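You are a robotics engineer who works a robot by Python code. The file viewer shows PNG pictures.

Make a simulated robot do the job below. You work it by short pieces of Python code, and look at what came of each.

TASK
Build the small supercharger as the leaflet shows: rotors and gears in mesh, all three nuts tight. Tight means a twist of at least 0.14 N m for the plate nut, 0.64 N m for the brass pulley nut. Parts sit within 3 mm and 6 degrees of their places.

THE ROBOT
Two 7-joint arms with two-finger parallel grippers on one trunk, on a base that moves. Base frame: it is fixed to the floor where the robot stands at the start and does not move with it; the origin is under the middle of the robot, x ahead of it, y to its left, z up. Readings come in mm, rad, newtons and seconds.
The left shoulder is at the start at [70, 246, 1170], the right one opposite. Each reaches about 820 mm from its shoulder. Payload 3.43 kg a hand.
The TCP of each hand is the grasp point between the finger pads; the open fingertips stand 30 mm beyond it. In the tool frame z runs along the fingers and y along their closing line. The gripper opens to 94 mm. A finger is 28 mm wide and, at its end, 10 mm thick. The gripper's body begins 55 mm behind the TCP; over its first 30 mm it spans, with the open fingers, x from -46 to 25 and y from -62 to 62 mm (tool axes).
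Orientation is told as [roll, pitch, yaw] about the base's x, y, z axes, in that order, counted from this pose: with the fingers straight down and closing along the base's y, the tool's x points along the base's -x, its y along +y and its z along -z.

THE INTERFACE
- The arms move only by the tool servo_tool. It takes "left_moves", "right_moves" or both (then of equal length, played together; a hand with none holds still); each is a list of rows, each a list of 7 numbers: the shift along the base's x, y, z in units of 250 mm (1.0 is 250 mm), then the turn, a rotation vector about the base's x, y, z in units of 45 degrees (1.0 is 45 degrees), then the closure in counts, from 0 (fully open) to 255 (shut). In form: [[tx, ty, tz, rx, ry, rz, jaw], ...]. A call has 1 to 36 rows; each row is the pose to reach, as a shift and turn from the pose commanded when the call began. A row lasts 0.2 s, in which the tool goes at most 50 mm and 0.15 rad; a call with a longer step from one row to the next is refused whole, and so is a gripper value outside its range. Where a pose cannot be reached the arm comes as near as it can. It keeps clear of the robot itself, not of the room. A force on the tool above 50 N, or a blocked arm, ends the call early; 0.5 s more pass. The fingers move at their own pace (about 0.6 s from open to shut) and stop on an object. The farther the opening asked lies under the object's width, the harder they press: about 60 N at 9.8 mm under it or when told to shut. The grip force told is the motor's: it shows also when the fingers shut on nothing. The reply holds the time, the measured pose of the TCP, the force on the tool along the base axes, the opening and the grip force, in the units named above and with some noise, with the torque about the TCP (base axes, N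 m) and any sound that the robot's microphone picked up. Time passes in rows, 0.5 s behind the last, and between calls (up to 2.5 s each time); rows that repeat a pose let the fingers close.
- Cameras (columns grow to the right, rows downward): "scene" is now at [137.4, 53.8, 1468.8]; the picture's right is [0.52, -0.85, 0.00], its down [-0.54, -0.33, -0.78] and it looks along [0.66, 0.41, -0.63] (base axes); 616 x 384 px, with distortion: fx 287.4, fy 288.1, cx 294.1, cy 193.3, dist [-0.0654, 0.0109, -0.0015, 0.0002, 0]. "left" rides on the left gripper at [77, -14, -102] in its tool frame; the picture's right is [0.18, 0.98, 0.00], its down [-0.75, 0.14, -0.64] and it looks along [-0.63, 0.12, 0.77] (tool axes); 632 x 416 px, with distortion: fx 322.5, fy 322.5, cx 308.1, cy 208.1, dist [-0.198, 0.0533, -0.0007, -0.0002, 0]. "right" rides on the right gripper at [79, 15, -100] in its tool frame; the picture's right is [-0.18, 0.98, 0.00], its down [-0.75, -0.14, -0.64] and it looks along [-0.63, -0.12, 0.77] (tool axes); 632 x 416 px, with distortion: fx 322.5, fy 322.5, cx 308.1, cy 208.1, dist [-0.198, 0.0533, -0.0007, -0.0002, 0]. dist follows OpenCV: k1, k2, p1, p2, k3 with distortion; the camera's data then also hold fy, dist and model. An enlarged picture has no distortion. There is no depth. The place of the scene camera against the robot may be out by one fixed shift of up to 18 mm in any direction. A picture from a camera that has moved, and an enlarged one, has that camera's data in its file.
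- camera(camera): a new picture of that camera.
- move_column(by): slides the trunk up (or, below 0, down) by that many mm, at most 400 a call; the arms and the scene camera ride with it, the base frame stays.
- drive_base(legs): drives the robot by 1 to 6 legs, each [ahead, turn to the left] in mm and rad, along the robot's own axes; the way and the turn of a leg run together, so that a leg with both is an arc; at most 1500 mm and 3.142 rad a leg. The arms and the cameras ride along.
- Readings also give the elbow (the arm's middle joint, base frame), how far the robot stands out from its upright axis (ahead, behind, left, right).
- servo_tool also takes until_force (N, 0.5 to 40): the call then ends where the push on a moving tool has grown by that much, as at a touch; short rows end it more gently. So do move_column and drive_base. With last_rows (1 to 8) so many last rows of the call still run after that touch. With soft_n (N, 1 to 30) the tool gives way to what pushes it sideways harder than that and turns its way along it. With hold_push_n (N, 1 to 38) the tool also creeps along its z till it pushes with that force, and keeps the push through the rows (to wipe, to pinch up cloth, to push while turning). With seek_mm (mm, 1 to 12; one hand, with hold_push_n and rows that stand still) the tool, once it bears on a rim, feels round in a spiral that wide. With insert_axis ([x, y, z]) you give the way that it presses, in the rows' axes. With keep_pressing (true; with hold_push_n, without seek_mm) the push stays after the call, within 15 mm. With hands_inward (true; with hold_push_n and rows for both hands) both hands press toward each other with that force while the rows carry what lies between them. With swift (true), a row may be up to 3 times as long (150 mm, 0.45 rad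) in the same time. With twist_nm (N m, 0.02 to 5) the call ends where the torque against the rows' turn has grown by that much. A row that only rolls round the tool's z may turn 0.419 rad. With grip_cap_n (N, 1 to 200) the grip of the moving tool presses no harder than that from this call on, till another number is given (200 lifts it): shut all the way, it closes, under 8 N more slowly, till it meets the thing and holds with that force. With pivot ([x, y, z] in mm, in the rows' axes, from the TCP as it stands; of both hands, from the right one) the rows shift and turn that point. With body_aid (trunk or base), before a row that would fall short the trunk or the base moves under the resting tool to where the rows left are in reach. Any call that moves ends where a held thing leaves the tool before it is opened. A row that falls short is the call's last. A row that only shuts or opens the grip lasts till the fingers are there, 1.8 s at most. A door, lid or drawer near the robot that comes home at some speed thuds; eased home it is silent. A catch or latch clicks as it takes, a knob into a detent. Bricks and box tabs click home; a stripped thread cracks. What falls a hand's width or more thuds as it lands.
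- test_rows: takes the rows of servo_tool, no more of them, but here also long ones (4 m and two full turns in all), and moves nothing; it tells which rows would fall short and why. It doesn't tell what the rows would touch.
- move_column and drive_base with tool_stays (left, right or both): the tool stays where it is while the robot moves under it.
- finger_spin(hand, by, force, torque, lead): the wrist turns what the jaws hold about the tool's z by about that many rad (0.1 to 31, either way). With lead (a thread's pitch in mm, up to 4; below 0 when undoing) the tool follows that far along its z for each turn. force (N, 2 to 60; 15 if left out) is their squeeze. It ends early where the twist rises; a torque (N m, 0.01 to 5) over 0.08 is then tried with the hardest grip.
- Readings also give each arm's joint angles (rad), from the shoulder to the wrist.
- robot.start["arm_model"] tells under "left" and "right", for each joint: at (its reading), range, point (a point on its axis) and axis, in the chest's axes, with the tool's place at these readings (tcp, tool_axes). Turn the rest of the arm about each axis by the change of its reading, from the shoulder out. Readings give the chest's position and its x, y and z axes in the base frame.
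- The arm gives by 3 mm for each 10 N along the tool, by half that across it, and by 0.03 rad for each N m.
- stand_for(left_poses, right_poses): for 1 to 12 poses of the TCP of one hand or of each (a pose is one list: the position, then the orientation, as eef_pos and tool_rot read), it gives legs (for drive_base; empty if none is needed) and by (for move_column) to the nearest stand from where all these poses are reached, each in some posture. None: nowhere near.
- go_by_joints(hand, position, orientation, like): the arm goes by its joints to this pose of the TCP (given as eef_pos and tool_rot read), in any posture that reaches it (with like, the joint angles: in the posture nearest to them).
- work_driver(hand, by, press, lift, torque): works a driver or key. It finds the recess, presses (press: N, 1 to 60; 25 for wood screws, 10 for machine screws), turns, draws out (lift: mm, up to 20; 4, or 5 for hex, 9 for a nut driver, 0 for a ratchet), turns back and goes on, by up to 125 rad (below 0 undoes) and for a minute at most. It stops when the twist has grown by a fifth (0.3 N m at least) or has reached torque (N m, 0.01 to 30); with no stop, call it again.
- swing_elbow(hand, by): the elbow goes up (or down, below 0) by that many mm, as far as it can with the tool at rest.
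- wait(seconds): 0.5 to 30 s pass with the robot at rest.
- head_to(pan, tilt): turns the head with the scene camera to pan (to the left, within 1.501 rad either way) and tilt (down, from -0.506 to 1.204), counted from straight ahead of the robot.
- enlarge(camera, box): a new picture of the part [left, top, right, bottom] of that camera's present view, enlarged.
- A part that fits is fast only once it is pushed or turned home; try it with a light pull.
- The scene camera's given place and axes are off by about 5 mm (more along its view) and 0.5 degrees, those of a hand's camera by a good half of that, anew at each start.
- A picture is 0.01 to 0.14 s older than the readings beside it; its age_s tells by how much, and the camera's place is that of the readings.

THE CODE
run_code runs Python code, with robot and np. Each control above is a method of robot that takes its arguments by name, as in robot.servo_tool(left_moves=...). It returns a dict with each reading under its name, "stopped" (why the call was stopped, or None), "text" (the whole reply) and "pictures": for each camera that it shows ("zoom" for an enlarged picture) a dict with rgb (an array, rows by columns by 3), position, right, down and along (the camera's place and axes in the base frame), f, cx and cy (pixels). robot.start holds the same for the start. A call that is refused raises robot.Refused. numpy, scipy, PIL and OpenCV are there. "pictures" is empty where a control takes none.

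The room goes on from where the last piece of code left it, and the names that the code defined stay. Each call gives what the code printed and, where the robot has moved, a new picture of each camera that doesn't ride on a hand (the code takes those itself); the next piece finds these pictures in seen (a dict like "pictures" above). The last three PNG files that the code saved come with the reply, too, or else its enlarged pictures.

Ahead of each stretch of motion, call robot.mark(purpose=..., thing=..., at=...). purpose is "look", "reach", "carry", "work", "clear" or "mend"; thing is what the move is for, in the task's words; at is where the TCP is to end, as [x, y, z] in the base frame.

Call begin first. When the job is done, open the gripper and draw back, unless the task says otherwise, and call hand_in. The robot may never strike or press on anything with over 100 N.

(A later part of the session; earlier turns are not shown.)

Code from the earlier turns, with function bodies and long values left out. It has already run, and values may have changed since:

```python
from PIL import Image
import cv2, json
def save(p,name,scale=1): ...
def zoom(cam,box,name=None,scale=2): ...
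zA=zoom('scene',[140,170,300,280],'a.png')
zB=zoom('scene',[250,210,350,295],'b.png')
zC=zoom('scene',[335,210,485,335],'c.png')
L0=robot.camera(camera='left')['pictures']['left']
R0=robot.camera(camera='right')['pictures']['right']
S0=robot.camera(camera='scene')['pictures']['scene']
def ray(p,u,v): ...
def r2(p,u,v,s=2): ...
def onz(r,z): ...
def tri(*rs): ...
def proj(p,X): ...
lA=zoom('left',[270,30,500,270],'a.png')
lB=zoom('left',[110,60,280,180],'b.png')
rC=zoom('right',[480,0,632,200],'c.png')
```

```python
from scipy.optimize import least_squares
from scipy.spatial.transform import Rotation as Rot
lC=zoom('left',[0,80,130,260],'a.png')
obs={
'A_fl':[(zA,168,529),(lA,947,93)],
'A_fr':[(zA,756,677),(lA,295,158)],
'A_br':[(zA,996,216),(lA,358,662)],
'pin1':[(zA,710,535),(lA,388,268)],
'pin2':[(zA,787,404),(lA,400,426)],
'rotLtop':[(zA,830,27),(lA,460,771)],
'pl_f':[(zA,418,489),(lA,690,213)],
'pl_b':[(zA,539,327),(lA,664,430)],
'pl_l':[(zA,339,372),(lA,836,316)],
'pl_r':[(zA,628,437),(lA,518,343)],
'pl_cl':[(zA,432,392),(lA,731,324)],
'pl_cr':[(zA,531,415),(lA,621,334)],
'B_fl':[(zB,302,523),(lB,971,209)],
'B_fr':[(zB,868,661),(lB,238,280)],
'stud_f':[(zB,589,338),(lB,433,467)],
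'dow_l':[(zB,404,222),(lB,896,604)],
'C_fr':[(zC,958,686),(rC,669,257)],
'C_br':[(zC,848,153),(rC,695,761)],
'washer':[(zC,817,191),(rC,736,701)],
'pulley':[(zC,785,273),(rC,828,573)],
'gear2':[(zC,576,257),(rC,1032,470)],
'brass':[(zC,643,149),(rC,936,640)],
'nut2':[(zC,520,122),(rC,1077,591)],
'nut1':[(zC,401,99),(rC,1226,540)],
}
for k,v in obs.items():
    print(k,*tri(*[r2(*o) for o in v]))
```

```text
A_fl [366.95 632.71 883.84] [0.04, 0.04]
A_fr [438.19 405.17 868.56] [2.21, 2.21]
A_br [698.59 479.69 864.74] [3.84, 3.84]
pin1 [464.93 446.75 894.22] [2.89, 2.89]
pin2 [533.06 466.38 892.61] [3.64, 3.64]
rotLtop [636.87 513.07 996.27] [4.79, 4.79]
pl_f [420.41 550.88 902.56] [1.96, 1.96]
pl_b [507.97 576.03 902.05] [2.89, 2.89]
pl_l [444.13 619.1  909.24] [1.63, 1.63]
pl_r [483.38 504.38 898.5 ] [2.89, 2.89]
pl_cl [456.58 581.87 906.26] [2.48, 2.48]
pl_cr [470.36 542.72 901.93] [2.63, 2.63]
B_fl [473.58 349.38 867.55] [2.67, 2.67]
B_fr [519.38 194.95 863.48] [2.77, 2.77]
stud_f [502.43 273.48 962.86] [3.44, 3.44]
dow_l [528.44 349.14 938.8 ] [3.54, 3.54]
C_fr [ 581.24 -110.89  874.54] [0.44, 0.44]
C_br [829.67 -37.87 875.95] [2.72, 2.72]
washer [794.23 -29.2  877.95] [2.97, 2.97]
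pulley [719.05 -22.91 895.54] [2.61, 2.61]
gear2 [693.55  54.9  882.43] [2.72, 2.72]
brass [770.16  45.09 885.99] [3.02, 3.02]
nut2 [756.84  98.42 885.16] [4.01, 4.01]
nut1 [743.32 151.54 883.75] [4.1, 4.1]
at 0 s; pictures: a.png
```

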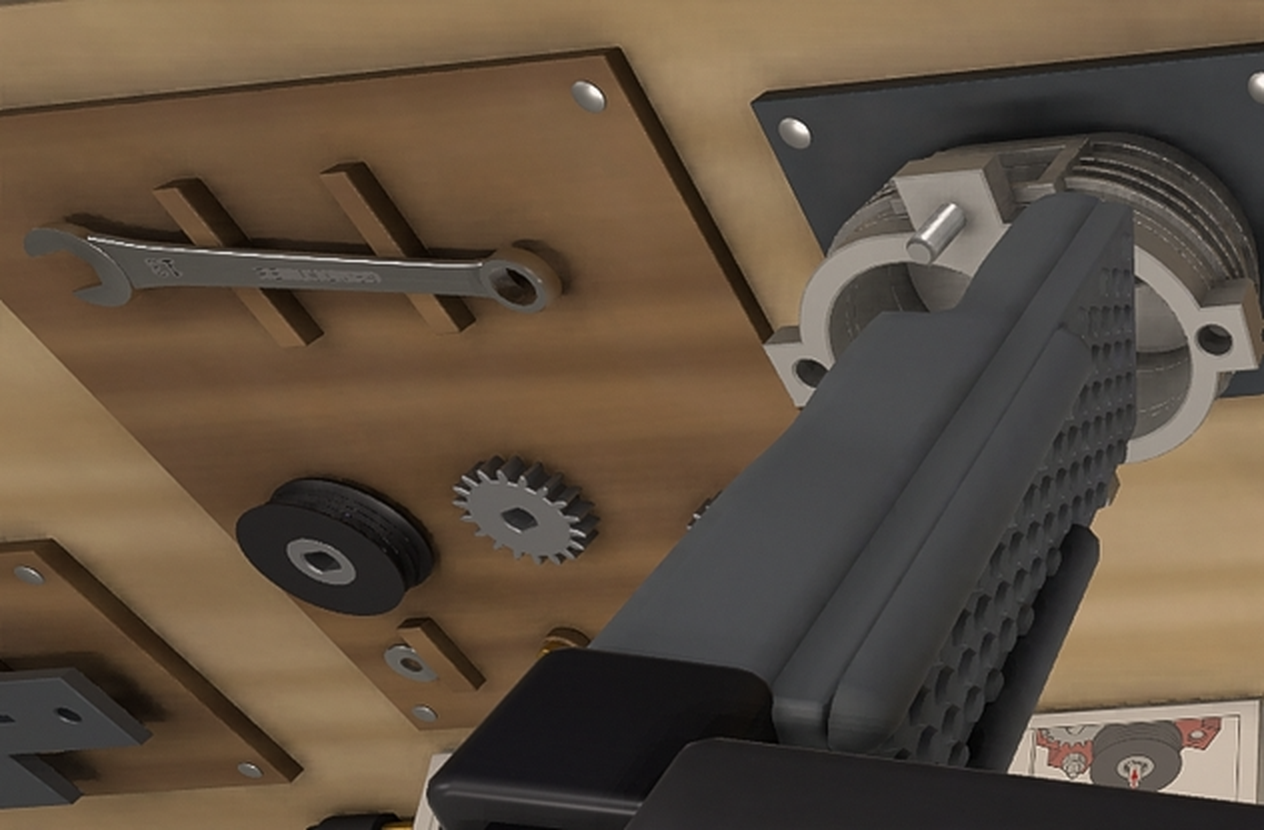

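```python
obs['C_br'].append((lC,425,713));obs['washer'].append((lC,408,662));obs['pulley'].append((lC,321,561));obs['gear2'].append((lC,520,518))
obs['C_fl']=[(zC,263,512),(lC,589,95)]
obs['ring']=[(zC,412,400),(lC,514,286)]
obs['C_bl']=[(zC,324,52)]
obs['B_br']=[(zB,932,369)]
obs['B_bl']=[(lB,1069,645)]
camid=lambda p: 0 if abs(p['position'][0]-137.4)<5 else (1 if p['position'][1]>0 else 2)
names=list(obs)
def corr(p,c):
    q=dict(p);R=Rot.from_rotvec(c[3:6]).as_matrix()
    q['position']=np.array(p['position'])+c[:3]
    for k in('right','down','along'):q[k]=R@np.array(p[k])
    return q
X0=np.array([tri(*[r2(*o) for o in obs[k]])[0] if len(obs[k])>1 else onz(r2(*obs[k][0]),872) for k in names])
def res(x):
    c=x[:18].reshape(3,6);X=x[20:].reshape(-1,3);o=[]
    for i,k in enumerate(names):
        for p,u,v in obs[k]:
            o+=list((proj(corr(p,c[camid(p)]),X[i])[0]*2+0.5-[u,v])/1.5)
        if k[:2] in('A_','C_'):o.append((X[i,2]-x[18])/0.2)
        if k[:2]=='B_':o.append((X[i,2]-x[19])/0.2)
    o+=list(c[0,:3]/10)+list(c[0,3:]/0.006)+list(c[1:,:3].ravel()/2)+list(c[1:,3:].ravel()/0.005)
    return np.array(o)
sol=least_squares(res,np.r_[np.zeros(18),872,872,X0.ravel()],x_scale='jac')
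cc=sol.x[:18].reshape(3,6);print(cc[:,:3],np.degrees(cc[:,3:]),sol.x[18:20],sol.cost)
P=dict(zip(names,sol.x[20:].reshape(-1,3)))
for k in P:print(k,P[k])
for a,b in[('A_fl','A_fr'),('A_fr','A_br'),('B_fl','B_fr'),('B_fl','B_bl'),('C_fl','C_fr'),('C_fr','C_br'),('pl_l','pl_r'),('pl_f','pl_b'),('pl_cl','pl_cr')]:
    d=P[b]-P[a];print(a,b,np.linalg.norm(d),np.degrees(np.arctan2(d[1],d[0])))
```

```text
[[  2.95   8.62 -13.7 ]
 [  1.18   0.05  -0.7 ]
 [ -1.29  -0.4    1.24]] [[-0.2  -0.07  0.35]
 [ 0.09  0.14  0.08]
 [ 0.32 -0.04  0.06]] [864.4  866.34] 7.083635589230927
A_fl [368.62 644.31 864.4 ]
A_fr [436.89 406.84 864.4 ]
A_br [691.94 480.82 864.41]
pin1 [464.14 448.96 888.14]
pin2 [531.61 468.62 887.43]
rotLtop [629.3  512.43 995.85]
pl_f [422.09 557.53 888.41]
pl_b [510.98 583.49 888.05]
pl_l [448.86 632.31 888.33]
pl_r [483.87 508.13 889.32]
pl_cl [459.94 591.04 889.54]
pl_cr [472.22 548.59 889.36]
B_fl [471.1  351.17 866.32]
B_fr [514.84 199.49 866.35]
stud_f [498.28 276.38 963.22]
dow_l [524.59 351.07 937.94]
C_fr [ 583.94 -101.13  864.41]
C_br [837.44 -26.46 864.39]
washer [799.96 -18.27 867.45]
pulley [723.49 -11.9  885.8 ]
gear2 [695.24  65.32 875.14]
brass [773.91  56.24 877.32]
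nut2 [759.22 109.31 877.68]
nut1 [744.32 161.91 877.58]
C_fl [515.51 134.58 864.4 ]
ring [581.95 101.45 881.35]
C_bl [769.54 208.21 864.4 ]
B_br [612.19 227.76 866.34]
B_bl [569.46 379.69 866.34]
A_fl A_fr 247.09157531240467 -73.95994457879264
A_fr A_br 265.5644499013802 16.175918980572476
B_fl B_fr 157.8633397248201 -73.9135231432488
B_fl B_bl 102.41188168403781 16.16783521076237
C_fl C_fr 245.44520976033297 -73.8109541871991
C_fr C_br 264.26109837055924 16.413294729417377
pl_l pl_r 129.02331239271797 -74.25253732036465
pl_f pl_b 92.59955247182761 16.28190647529983
pl_cl pl_cr 44.1864889067926 -73.86950228827074
at 0 s; pictures: none, as the robot has not moved
```

```python
Z0={}
for k,box in dict(rot=[195,168,275,218],house=[262,215,342,285],nuts=[360,220,440,270],pul=[395,225,475,275],plate=[170,205,250,255],wr=[368,262,458,318]).items():
    Z0[k]=zoom('scene',box)
save(Z0['rot'],'a.png',2);save(Z0['nuts'],'b.png',2);save(Z0['pul'],'c.png',2)
for i in range(4):
    r=robot.camera(camera='left');print(r.keys() if i==0 else '',r['pictures']['left']['position'],r['pictures']['left']['along']*1000,r.get('left_eef_pos'))
print(r['text'])
print(np.array([onz(r2(corr(zA,cc[0]),u,v),858) for u,v in[(5,604),(660,768)]]))
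```

```text
dict_keys(['stopped', 'text', 'taken', 'pictures']) [ 327.4  410.7 1276.7] [ 631.1  118.3 -766.7] None
 [ 327.4  410.7 1276.7] [ 631.1  118.3 -766.7] None
 [ 327.4  410.7 1276.7] [ 631.1  118.3 -766.7] None
 [ 327.4  410.7 1276.7] [ 631.1  118.3 -766.7] None
taken
[[315.03 671.53 858.  ]
 [392.89 413.95 858.  ]]
at 0 s; pictures: a.png, b.png, c.png
```

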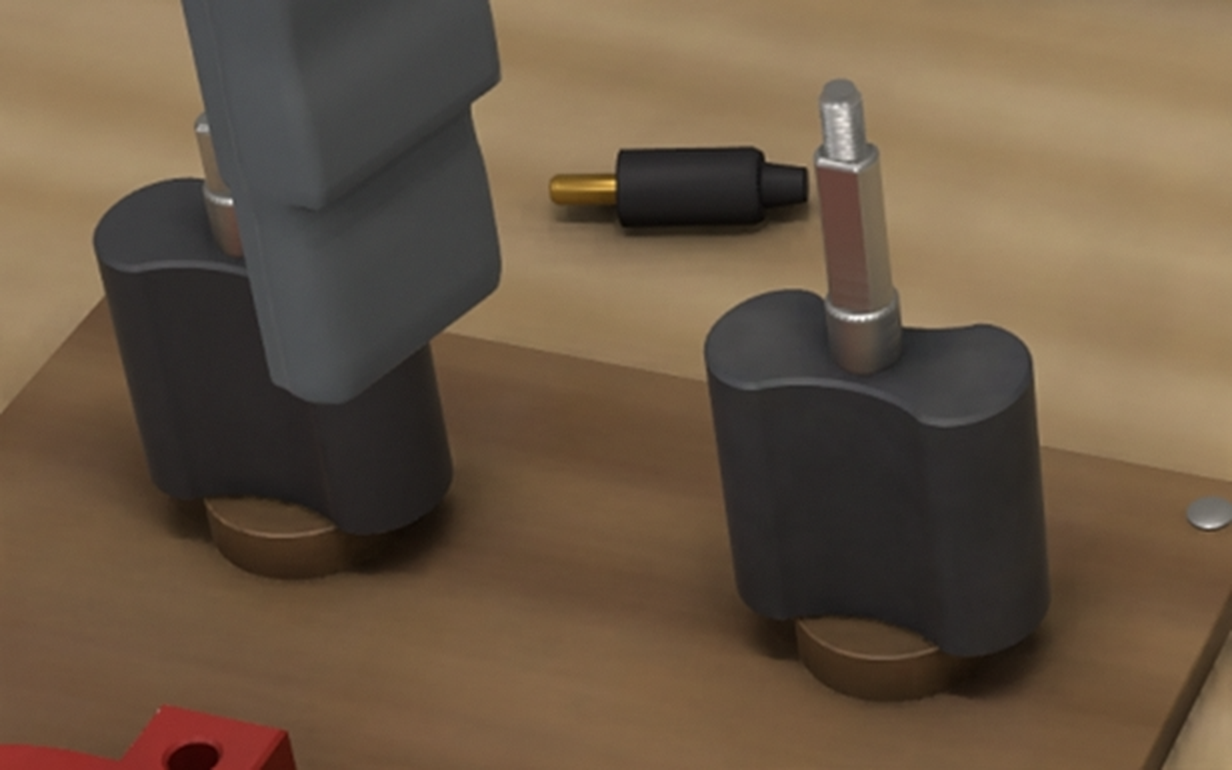

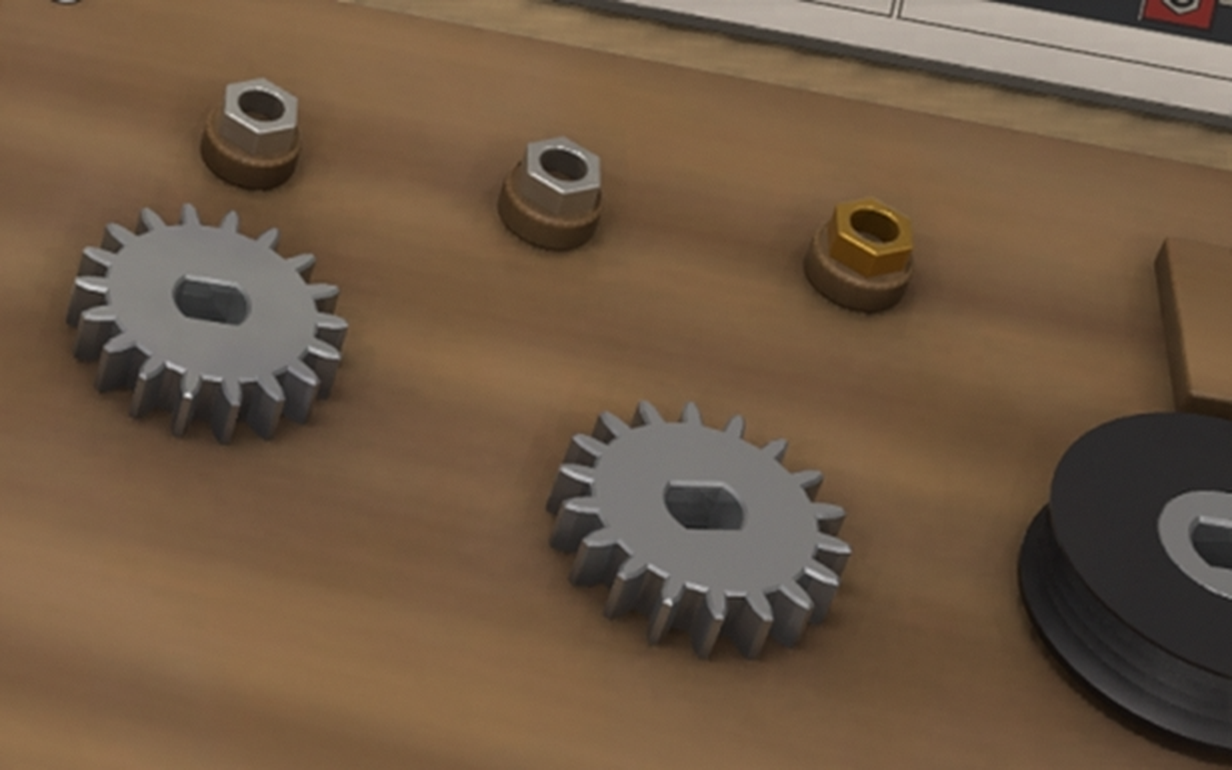

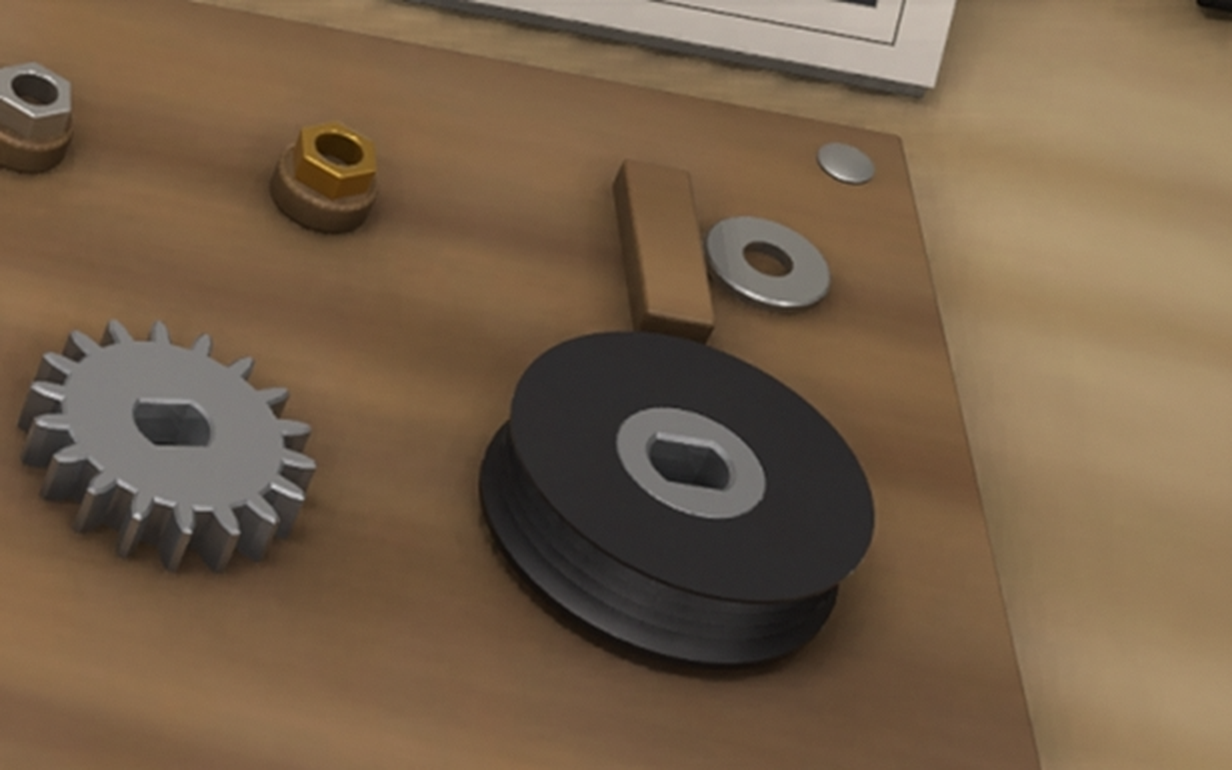

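```python
from PIL import ImageDraw
TH=np.radians(16.15)
def ortho(p,c,half=40,res=10,th=None,grid=10,z=None):
    th=TH if th is None else th
    e1=np.array([np.cos(th),np.sin(th),0]);e2=np.array([-np.sin(th),np.cos(th),0])
    n=int(2*half*res);u=(np.arange(n)+0.5)/res-half
    U,V=np.meshgrid(u,u)
    c=np.array(c,float)
    if z is not None:c=np.r_[c[:2],z]
    X=c+(-V)[...,None]*e1+(-U)[...,None]*e2
    q=proj(p,X.reshape(-1,3)).reshape(n,n,2).astype(np.float32)
    im=cv2.remap(p['rgb'],q[...,0],q[...,1],cv2.INTER_CUBIC)
    if grid:
        ov=im.copy()
        for g in np.arange(-(half//grid)*grid,half+1e-6,grid):
            k=int(round((g+half)*res))
            col=(0,255,0) if abs(g)>1e-6 else (0,255,255)
            cv2.line(ov,(k,0),(k,n),col,1);cv2.line(ov,(0,k),(n,k),col,1)
        im=cv2.addWeighted(ov,0.45,im,0.55,0)
    return im
def tile(ims,name,cols=None):
    cols=cols or len(ims);h=max(i.shape[0] for i in ims);w=max(i.shape[1] for i in ims)
    rows=-(-len(ims)//cols);o=np.zeros((rows*h,cols*w,3),np.uint8)
    for k,i in enumerate(ims):o[k//cols*h:k//cols*h+i.shape[0],k%cols*w:k%cols*w+i.shape[1]]=i
    Image.fromarray(o).save(name)
sc=lambda p:corr(p,cc[0])
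HC=(P['B_fl']+P['B_br']+P['B_fr']+P['B_bl'])/4;print(HC)
PC=(P['pl_l']+P['pl_r']+P['pl_f']+P['pl_b'])/4
tile([ortho(sc(Z0['house']),HC,80,4.5,z=938),ortho(sc(Z0['plate']),PC,80,4.5)],'a.png')
g1=onz(r2(sc(Z0['nuts']),211,299),875.1);P['gear1']=g1;print(g1)
tile([ortho(sc(Z0['nuts']),g1,30,8),ortho(sc(Z0['nuts']),P['gear2'],30,8),ortho(sc(Z0['pul']),P['pulley'],30,8),ortho(sc(Z0['nuts']),P['nut1'],15,16,grid=5),ortho(sc(Z0['nuts']),P['brass'],15,16,grid=5),ortho(sc(Z0['pul']),P['washer'],15,16,grid=5)],'b.png',3)
# rotor heights
def zon(r,xy):
    o,d=r;t=((np.array(xy[:2])-o[:2])@d[:2])/(d[:2]@d[:2]);return o+t*d
for u,v in[(840,90),(846,155),(863,303),(866,355),(880,660)]:print(zon(r2(sc(Z0['rot']),u,v),P['rotLtop']))
tile([ortho(sc(Z0['rot']),P['rotLtop'],45,7,z=937),ortho(corr(lA,cc[1]),P['rotLtop'],45,7,z=937)],'c.png')
```

```text
[541.9  289.52 866.34]
[695.13 153.08 875.1 ]
[629.31 512.43 995.78]
[629.12 512.63 981.25]
[629.11 512.64 946.8 ]
[628.73 513.06 934.33]
[625.83 516.15 856.35]
at 0 s; pictures: a.png, b.png, c.png
```

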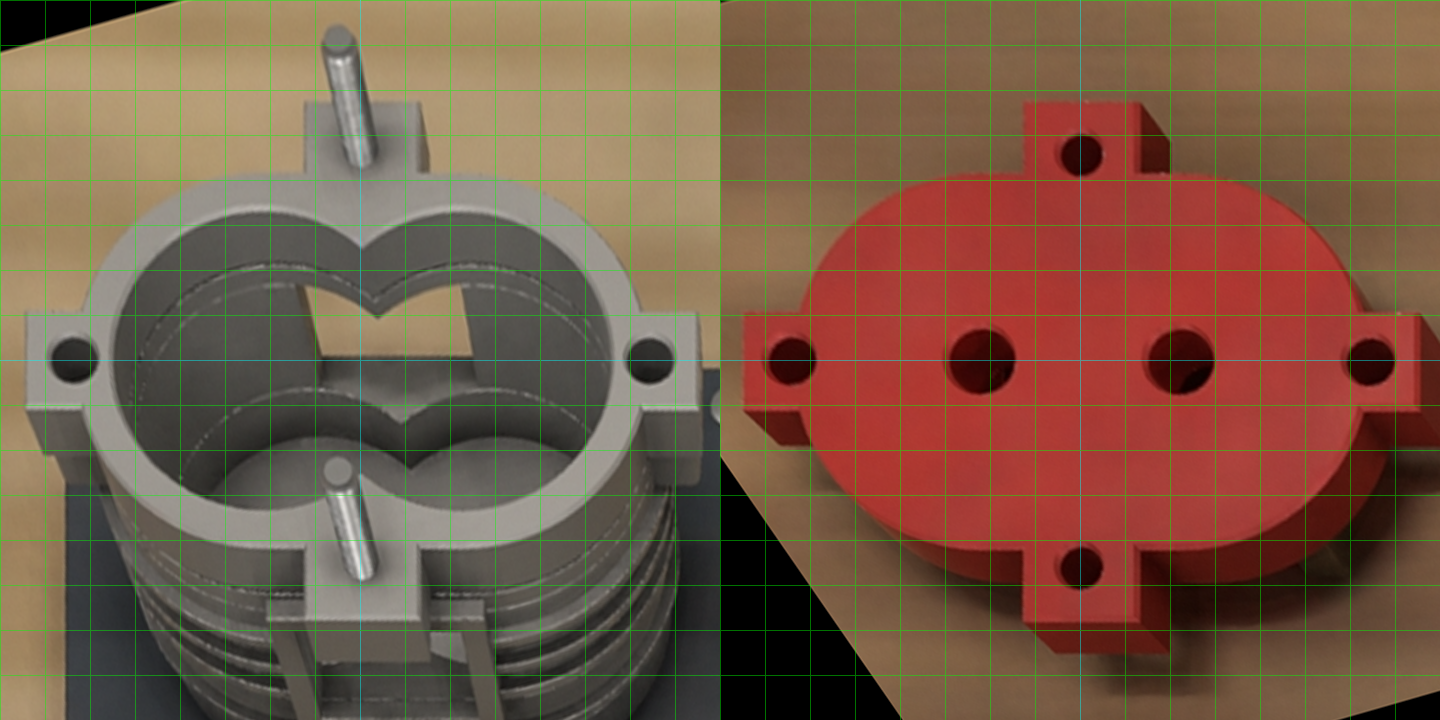

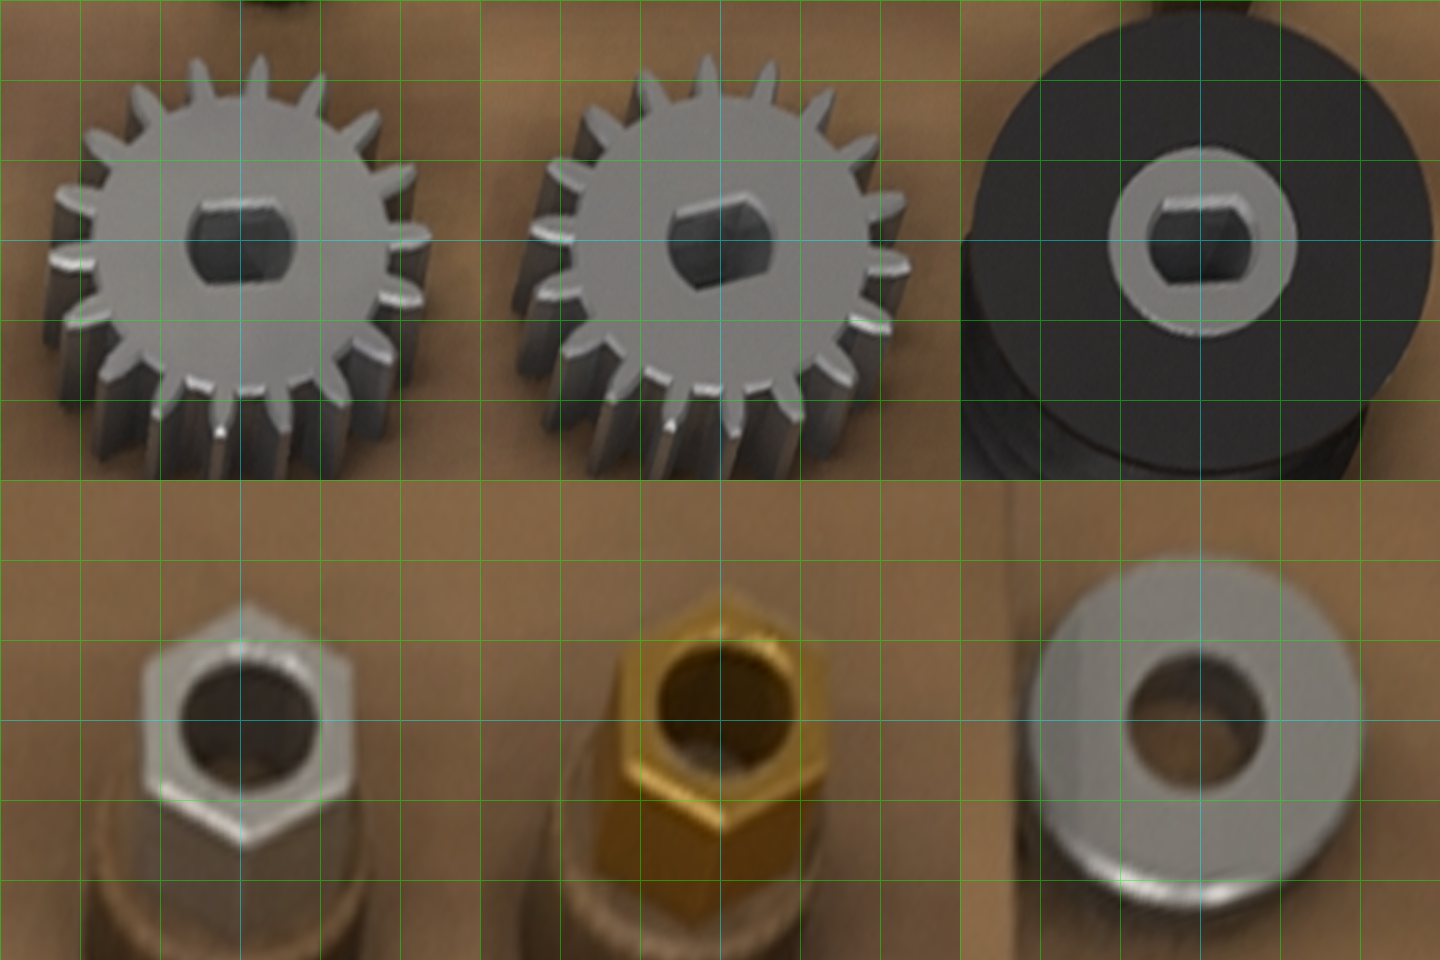

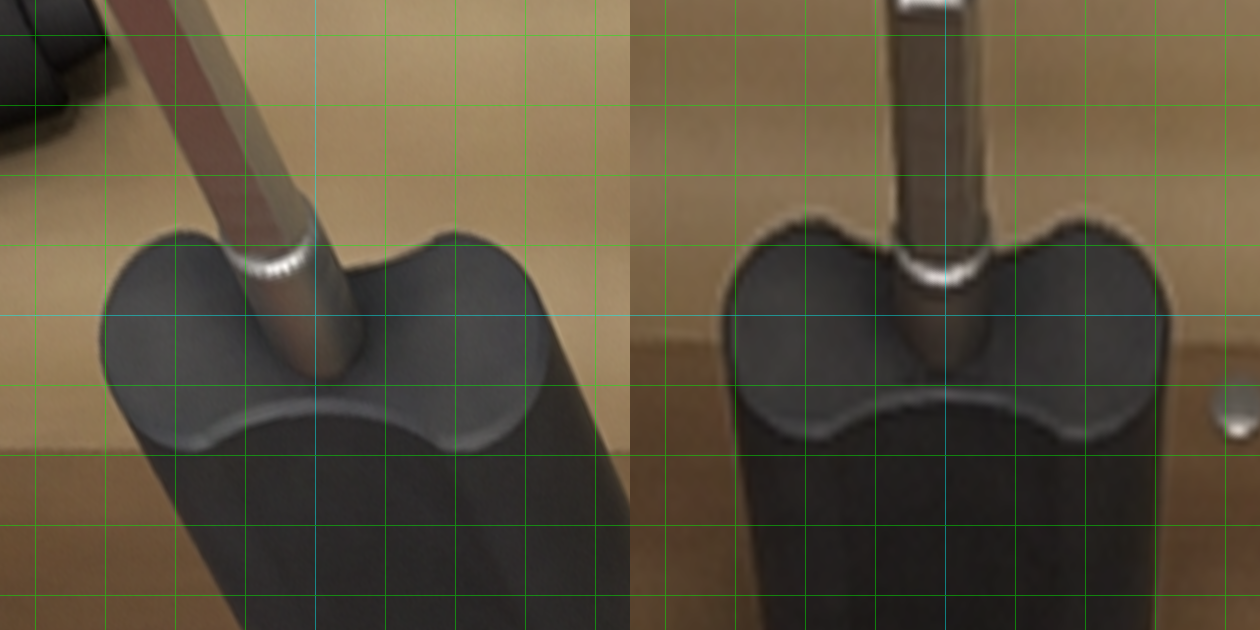

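```python
E1=np.array([np.cos(TH),np.sin(TH),0]);E2=np.array([-np.sin(TH),np.cos(TH),0]);EZ=np.array([0,0,1.])
X,e=tri(r2(sc(S0),961,252),r2(corr(R0,cc[2]),1150,682));print('leaflet top right',X,e,X@E1,X@E2)
X=onz(r2(sc(S0),914,459),860);print('bottom right',X,X@E1,X@E2)
X=onz(r2(sc(S0),636,408),860);print('bottom left',X,X@E1,X@E2)
X=onz(r2(sc(S0),1000,400),858);print('back edge',X,X@E1)
for k in P:print(k,round(P[k]@E1,1),round(P[k]@E2,1),round(P[k][2],1))
print(HC@E1,HC@E2)
rs=robot.stand_for(left_poses=[[599,615,950,0,0,TH-np.pi/2],[542,289,960,0,0,TH]],right_poses=[[800,-18,895,0,0,TH+np.pi/2],[542,289,1000,0,0,TH]]);print(rs['text'] if rs else rs)
```

```text
leaflet top right [1013.69    5.05 1117.98] [0.76, 0.76] 975.0940739665363 -277.1066785628384
bottom right [876.29 -38.9  860.  ] 830.8867488511733 -281.10493120749464
bottom left [760.37 359.32 860.  ] 830.30908176873 133.63748912494174
back edge [1102.2  -145.99  858.  ] 1018.0955982332242
A_fl 533.3 516.4 864.4
A_fr 532.8 269.3 864.4
A_br 798.4 269.4 864.4
pin1 570.7 302.1 888.1
pin2 641.0 302.3 887.4
rotLtop 747.0 317.2 995.8
pl_f 560.5 418.1 888.4
pl_b 653.1 418.3 888.0
pl_l 607.0 482.5 888.3
pl_r 606.1 353.5 889.3
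pl_cl 606.2 439.8 889.5
pl_cr 606.2 395.6 889.4
B_fl 550.2 206.3 866.3
B_fr 550.0 48.4 866.4
stud_f 555.5 126.9 963.2
dow_l 601.5 191.3 937.9
C_fr 532.8 -259.6 864.4
C_br 797.0 -258.4 864.4
washer 763.3 -240.1 867.5
pulley 691.6 -212.7 885.8
gear2 686.0 -130.6 875.1
brass 759.0 -161.2 877.3
nut2 759.7 -106.2 877.7
nut1 760.0 -51.5 877.6
C_fl 532.6 -14.1 864.4
ring 587.2 -64.4 881.4
C_bl 797.1 -14.1 864.4
B_br 651.4 48.5 866.3
B_bl 652.6 206.3 866.3
gear1 710.3 -46.3 875.1
601.0461829671167 127.36802235423158
legs: [[0.0, 0.321], [237.2, 0.0], [0.0, -0.059]]
by: 0.0
at 0 s; pictures: scene
```

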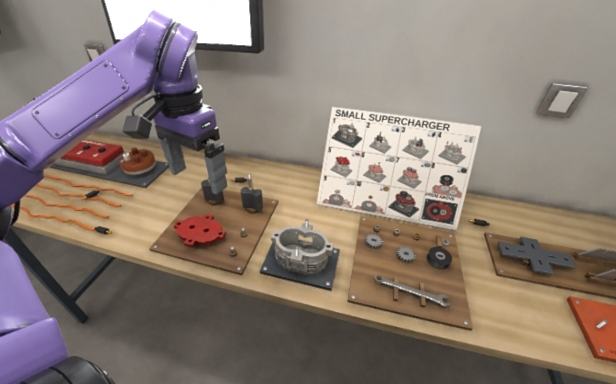

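```python
AM=robot.start['arm_model']
R00=np.diag([-1.,1,-1])
def fk(h,q):
    m=AM[h];R=np.eye(3);t=np.zeros(3);pts=[]
    for i in range(7):
        a=np.array(m['axis'][i]);a=a/np.linalg.norm(a);p=np.array(m['point'][i])
        pts.append(R@p+t)
        Ri=Rot.from_rotvec(a*(q[i]-m['at'][i])).as_matrix()
        t=R@(p-Ri@p)+t;R=R@Ri
    return R@np.array(m['tcp'])+t,R@np.array(m['tool_axes']).T,np.array(pts)
def Rt(yaw,roll=0,pitch=0): return Rot.from_euler('xyz',[roll,pitch,yaw]).as_matrix()@R00
def ik(h,p,R,q0=None):
    rg=np.array(AM[h]['range']);q0=np.array(AM[h]['at']) if q0 is None else q0
    mid=rg.mean(1);hw=(rg[:,1]-rg[:,0])/2
    def f(q):
        pp,RR,_=fk(h,q)
        return np.r_[pp-p,Rot.from_matrix(RR@R.T).as_rotvec()*300,0.5*((q-mid)/hw)**6]
    s=least_squares(f,np.clip(q0,rg[:,0]+1e-3,rg[:,1]-1e-3),bounds=(rg[:,0],rg[:,1]))
    return s.x,np.linalg.norm(s.fun[:6]),np.min(np.minimum(s.x-rg[:,0],rg[:,1]-s.x))
def W(a,b,z): return a*E1+b*E2+z*EZ
tasks=[('left','rotS',W(747,425,975),-90),('left','rotL',W(747,317,985),-90),('left','rotLup',W(747,317,1080),-90),('left','plate',W(606,400,905),-90),('left','pin',W(570,302,910),-90),('left','H',W(601,149,985),-90),('left','Hup',W(601,149,1080),-90),('left','H0',W(601,105,975),0),('left','pinR',W(601,63,970),-90),
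('right','nut1',W(760,-51,900),0),('right','studF',W(555,127,980),0),('right','studB',W(647,127,980),0),('right','studB90',W(647,127,980),120),('right','washer',W(763,-240,895),90),('right','shaftL',W(601,149,1030),90),('right','shaftL0',W(601,149,1030),0),('right','wr',W(587,-150,900),90)]
def ev(x,y,hd,zc=1169.2):
    Rb=Rot.from_euler('z',hd).as_matrix()
    for h,n,p,yw in tasks:
        pl=Rb.T@(p-[x,y,zc]);q,e,mg=ik(h,pl,Rb.T@Rt(TH+np.radians(yw)))
        print(h,n,pl,q,round(e,1),round(mg,2))
for ah,tn in[(230,0.45)]:
    x,y=ah/tn*np.sin(tn),ah/tn*(1-np.cos(tn));print(x,y,np.array([x,y,0])@E1);ev(x,y,tn)
```

```text
222.31571743462877 50.882592130854036 227.69556954235003
left rotS [ 585.27  344.89 -194.2 ] [1.96 0.84 0.97 1.35 1.42 1.6  1.33] 0.0 1.01
left rotL [ 567.2   238.41 -184.2 ] [1.96 0.72 1.04 1.5  1.41 1.59 1.6 ] 0.0 1.01
left rotLup [567.2  238.41 -89.2 ] [2.14 0.69 1.04 1.45 1.45 1.79 1.46] 0.0 0.83
left plate [ 442.07  343.84 -264.2 ] [1.87 1.31 1.03 1.99 1.08 1.55 1.61] 0.0 0.53
left pin [ 390.18  253.24 -259.2 ] [1.65 1.25 1.26 2.24 0.95 1.64 1.91] 0.0 0.27
left H [ 395.14   97.21 -184.2 ] [1.63 0.74 1.53 2.12 1.01 1.87 2.19] 0.0 0.39
left Hup [395.14  97.21 -89.2 ] [2.09 0.71 1.35 2.07 1.41 1.81 2.14] 0.0 0.44
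left H0 [ 387.78   53.83 -194.2 ] [ 0.91  0.42  2.18  2.06 -0.17  2.86  3.  ] 6.7 0.0
left pinR [ 380.75   12.42 -199.2 ] [1.45 0.45 1.65 2.   0.82 2.01 2.28] 0.0 0.51
right nut1 [ 518.43 -126.58 -269.2 ] [ 0.71  0.32  2.48  1.64 -0.4   2.66  2.92] 0.0 0.08
right studF [ 346.11   83.22 -189.2 ] [ 0.47 -0.2   2.28  1.81 -0.99  2.86  3.  ] 85.4 0.0
right studB [ 436.81   67.82 -189.2 ] [ 0.84 -0.14  2.31  1.5  -0.68  2.86  3.  ] 42.8 0.0
right studB90 [ 436.81   67.82 -189.2 ] [1.67 0.14 1.47 1.58 1.12 1.79 2.08] 0.0 0.54
right washer [ 489.76 -313.41 -274.2 ] [1.57 1.13 1.33 1.81 1.04 1.6  1.95] 0.0 0.7
right shaftL [ 395.14   97.21 -139.2 ] [1.49 0.04 1.79 1.61 0.69 2.24 2.49] 0.0 0.44
right shaftL0 [ 395.14   97.21 -139.2 ] [ 0.88 -0.26  2.32  1.46 -0.7   2.86  3.  ] 85.0 0.0
right wr [ 331.31 -195.23 -269.2 ] [1.07 1.17 1.78 2.42 0.65 1.88 2.38] 0.0 0.09
at 0 s; pictures: none, as the robot has not moved
```

```python
tasks=[('left','rotS',W(747,425,975),-90),('left','rotLup',W(747,317,1080),-90),('left','plate',W(606,400,905),-90),('left','pin',W(570,302,910),-90),('left','H',W(601,149,985),-90),('left','Hup',W(601,149,1080),-90),('left','H180',W(601,105,975),-180),('left','pinR',W(601,63,970),-90),
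('right','nut1',W(760,-51,900),120),('right','nut1',W(760,-51,900),60),('right','studF',W(555,127,980),120),('right','studF',W(555,127,980),90),('right','studB90',W(647,127,980),120),('right','washer',W(763,-240,895),90),('right','shaftL',W(601,149,1030),90),('right','gear2',W(686,-130,895),170),('right','wr',W(587,-150,900),90)]
for ah,tn in[(215,0.5)]:
    x,y=ah/tn*np.sin(tn),ah/tn*(1-np.cos(tn));print(x,y,np.array([x,y,0])@E1);ev(x,y,tn)
    Rb=Rot.from_euler('z',tn).as_matrix()
    for az in(-90,-60,-45):
      for tilt in(60,75,90):
        R=Rot.from_euler('z',np.radians(az+90)).as_matrix()@Rot.from_rotvec(-np.radians(tilt)*E1).as_matrix()@Rt(TH-np.pi/2)
        q,e,mg=ik('left',Rb.T@(W(601,160,970)-[x,y,1169]),Rb.T@R);print(az,tilt,q,round(e,1),round(mg,2))
```

```text
206.1529815998073 52.63949838713971 212.6593559366342
left rotS [ 615.12  305.92 -194.2 ] [1.9  0.68 1.   1.2  1.47 1.6  1.28] 0.0 1.07
left rotLup [591.75 200.47 -89.2 ] [2.1  0.53 1.02 1.3  1.53 1.77 1.42] 0.0 0.86
left plate [ 472.05  312.02 -264.2 ] [1.85 1.14 1.03 1.89 1.15 1.51 1.63] 0.0 0.62
left pin [ 415.69  224.13 -259.2 ] [1.63 1.1  1.29 2.14 0.98 1.63 1.91] 0.0 0.37
left H [ 412.85   68.05 -184.2 ] [1.66 0.62 1.5  2.01 1.05 1.84 2.15] 0.0 0.5
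left Hup [412.85  68.05 -89.2 ] [2.09 0.59 1.33 1.96 1.44 1.78 2.1 ] 0.0 0.56
left H180 [ 403.33   25.09 -194.2 ] [ 2.06 -0.4  -1.18  2.    2.86  2.86  3.  ] 427.6 0.0
left pinR [ 394.24  -15.91 -199.2 ] [1.49 0.35 1.62 1.88 0.86 1.97 2.24] 0.0 0.63
right nut1 [ 524.8  -161.62 -269.2 ] [1.7  0.66 1.18 1.64 1.22 1.49 1.78] 0.0 0.87
right nut1 [ 524.8  -161.62 -269.2 ] [1.08 0.66 1.97 1.64 0.5  2.07 2.5 ] 0.0 0.5
right studF [ 363.18   56.53 -189.2 ] [1.51 0.21 1.62 1.86 0.87 1.99 2.26] 0.0 0.62
right studF [ 363.18   56.53 -189.2 ] [1.26 0.17 1.83 1.86 0.45 2.34 2.53] 0.0 0.47
right studB90 [ 453.     36.62 -189.2 ] [1.69 0.23 1.44 1.61 1.14 1.77 2.08] 0.0 0.63
right washer [ 486.83 -346.79 -274.2 ] [1.61 1.2  1.29 1.79 1.06 1.58 1.92] 0.0 0.72
right shaftL [ 412.85   68.05 -139.2 ] [1.48 0.13 1.79 1.65 0.7  2.24 2.49] 0.0 0.51
right gear2 [ 435.46 -222.73 -274.2 ] [1.87 0.98 0.98 2.05 1.16 1.42 1.01] 0.0 0.46
right wr [ 334.48 -220.84 -269.2 ] [1.12 1.27 1.74 2.43 0.72 1.81 2.38] 0.0 0.09
-90 60 [1.18 1.06 1.71 1.98 2.02 1.07 1.57] 0.0 0.54
-90 75 [ 2.97  2.57 -0.09  2.18  1.35  1.59  1.44] 83.3 0.0
-90 90 [ 2.97  2.57 -0.14  2.08  1.63  1.52  1.32] 75.9 0.0
-60 60 [1.93 1.14 0.84 2.29 2.11 0.2  2.28] 0.0 0.22
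-60 75 [0.72 1.25 1.96 2.24 2.24 0.34 1.78] 0.0 0.27
-60 90 [ 2.97  2.57 -0.21  2.15  1.63  0.95  1.63] 0.3 0.0
-45 60 [ 2.35  0.78  0.37  2.42  2.54 -0.41  2.52] 0.0 0.09
-45 75 [ 1.66  1.22  0.92  2.38  2.27 -0.3   2.26] 0.0 0.13
-45 90 [ 2.89  2.38 -0.33  2.29  1.7   0.39  1.86] 0.0 0.07
at 0 s; pictures: none, as the robot has not moved
```

```python
robot.mark(purpose='reach',thing='long rotor (take the stand at the bench)',at=[360,620,1175])
r=robot.drive_base(legs=[[215,0.5]]);print(r['text'])
r=robot.head_to(pan=0.10,tilt=0.98);print(r['text'])
```

```text
t: 2.5
left_eef_pos: [368.8, 615.9, 1176.5]
left_tool_rot: [0.0, 0.001, 0.489]
left_wrist_force: [-0.2, -0.7, 0.6]
left_ft_torque: [0.01, -0.02, -0.03]
left_opening: 94.0
left_gripper_force: 0.0
left_joint angles: [2.66, 1.408, 0.962, 1.84, 0.78, 2.615, 2.506]
left_elbow: [67.8, 575.5, 1226.9]
right_eef_pos: [852.7, -48.8, 1232.4]
right_tool_rot: [0.0, -0.001, 0.489]
right_wrist_force: [-0.1, 0.4, 0.6]
right_ft_torque: [0.02, -0.03, -0.03]
right_opening: 94.0
right_gripper_force: 0.0
right_joint angles: [2.527, 0.866, 0.864, 1.285, 1.253, 2.292, 2.576]
right_elbow: [604.3, -250.9, 1326.4]
trunk travel left (down, up): [-750.0, 90.0]
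robot x, y, heading: [212.3, 54.8, 0.49]
stands out: [577.0, 272.0, 594.0, 528.0]
chest position: [210.6, 51.3, 1170.0]
chest axes: [[0.8823, 0.4706, 0.0005], [-0.4706, 0.8823, 0.0004], [-0.0003, -0.0006, 1.0]]
head pan, tilt: [0.552, 0.679]
t: 3.8
left_eef_pos: [368.6, 617.7, 1175.0]
left_tool_rot: [0.0, 0.001, 0.489]
left_wrist_force: [-0.7, 0.4, -0.1]
left_ft_torque: [-0.01, 0.01, 0.01]
left_opening: 94.0
left_gripper_force: 0.1
left_joint angles: [2.66, 1.408, 0.962, 1.84, 0.78, 2.615, 2.506]
left_elbow: [67.8, 575.5, 1226.9]
right_eef_pos: [853.5, -48.2, 1232.3]
right_tool_rot: [0.0, -0.001, 0.489]
right_wrist_force: [0.3, 0.2, -0.5]
right_ft_torque: [0.0, -0.01, 0.02]
right_opening: 94.0
right_gripper_force: 0.1
right_joint angles: [2.527, 0.866, 0.864, 1.285, 1.253, 2.292, 2.576]
right_elbow: [604.3, -250.9, 1326.4]
trunk travel left (down, up): [-750.0, 90.0]
robot x, y, heading: [212.3, 54.8, 0.49]
stands out: [578.0, 272.0, 594.0, 528.0]
chest position: [210.1, 52.5, 1169.8]
chest axes: [[0.8823, 0.4706, -0.0002], [-0.4706, 0.8823, -0.0001], [0.0001, 0.0001, 1.0]]
head pan, tilt: [0.099, 0.977]
at 4 s; pictures: scene
```

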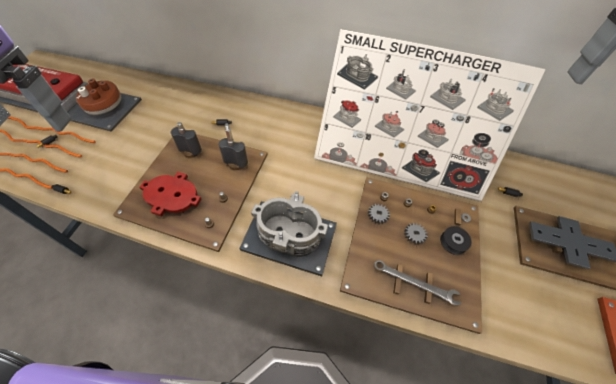

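```python
S1=robot.camera(camera='scene')['pictures']['scene'];L1=robot.camera(camera='left')['pictures']['left'];R1=robot.camera(camera='right')['pictures']['right']
for p in(S1,L1,R1):print(p['position'],p['along'])
save(L1,'a.png',2);save(R1,'b.png',2)
def zoomat(cam,X,half=50,full=None,c=None):
    p=full if full is not None else robot.camera(camera=cam)['pictures'][cam]
    if c is not None:p=corr(p,c)
    u,v=proj(p,X)[0];H,Wd=p['rgb'].shape[:2];hv=half*H/Wd
    box=[max(0,u-half),max(0,v-hv),min(Wd,u+half),min(H,v+hv)]
    return zoom(cam,[int(round(b)) for b in box])
Z1={}
for k,X in dict(house=HC+[0,0,55],rot=W(747,370,930),plate=PC,pins=W(605,302,880),nuts=W(725,-85,875),pul=W(720,-195,875),wr=W(587,-140,880)).items():
    Z1[k]=zoomat('scene',X,52,S1,cc[0])
save(Z1['house'],'c.png',2)
```

```text
[ 324.1  122.3 1441. ] [ 0.46  0.31 -0.83]
[ 307.5  568.7 1276.9] [ 0.5   0.4  -0.77]
[ 775.6  -71.4 1332.6] [ 0.61  0.19 -0.77]
at 4 s; pictures: a.png, b.png, c.png
```

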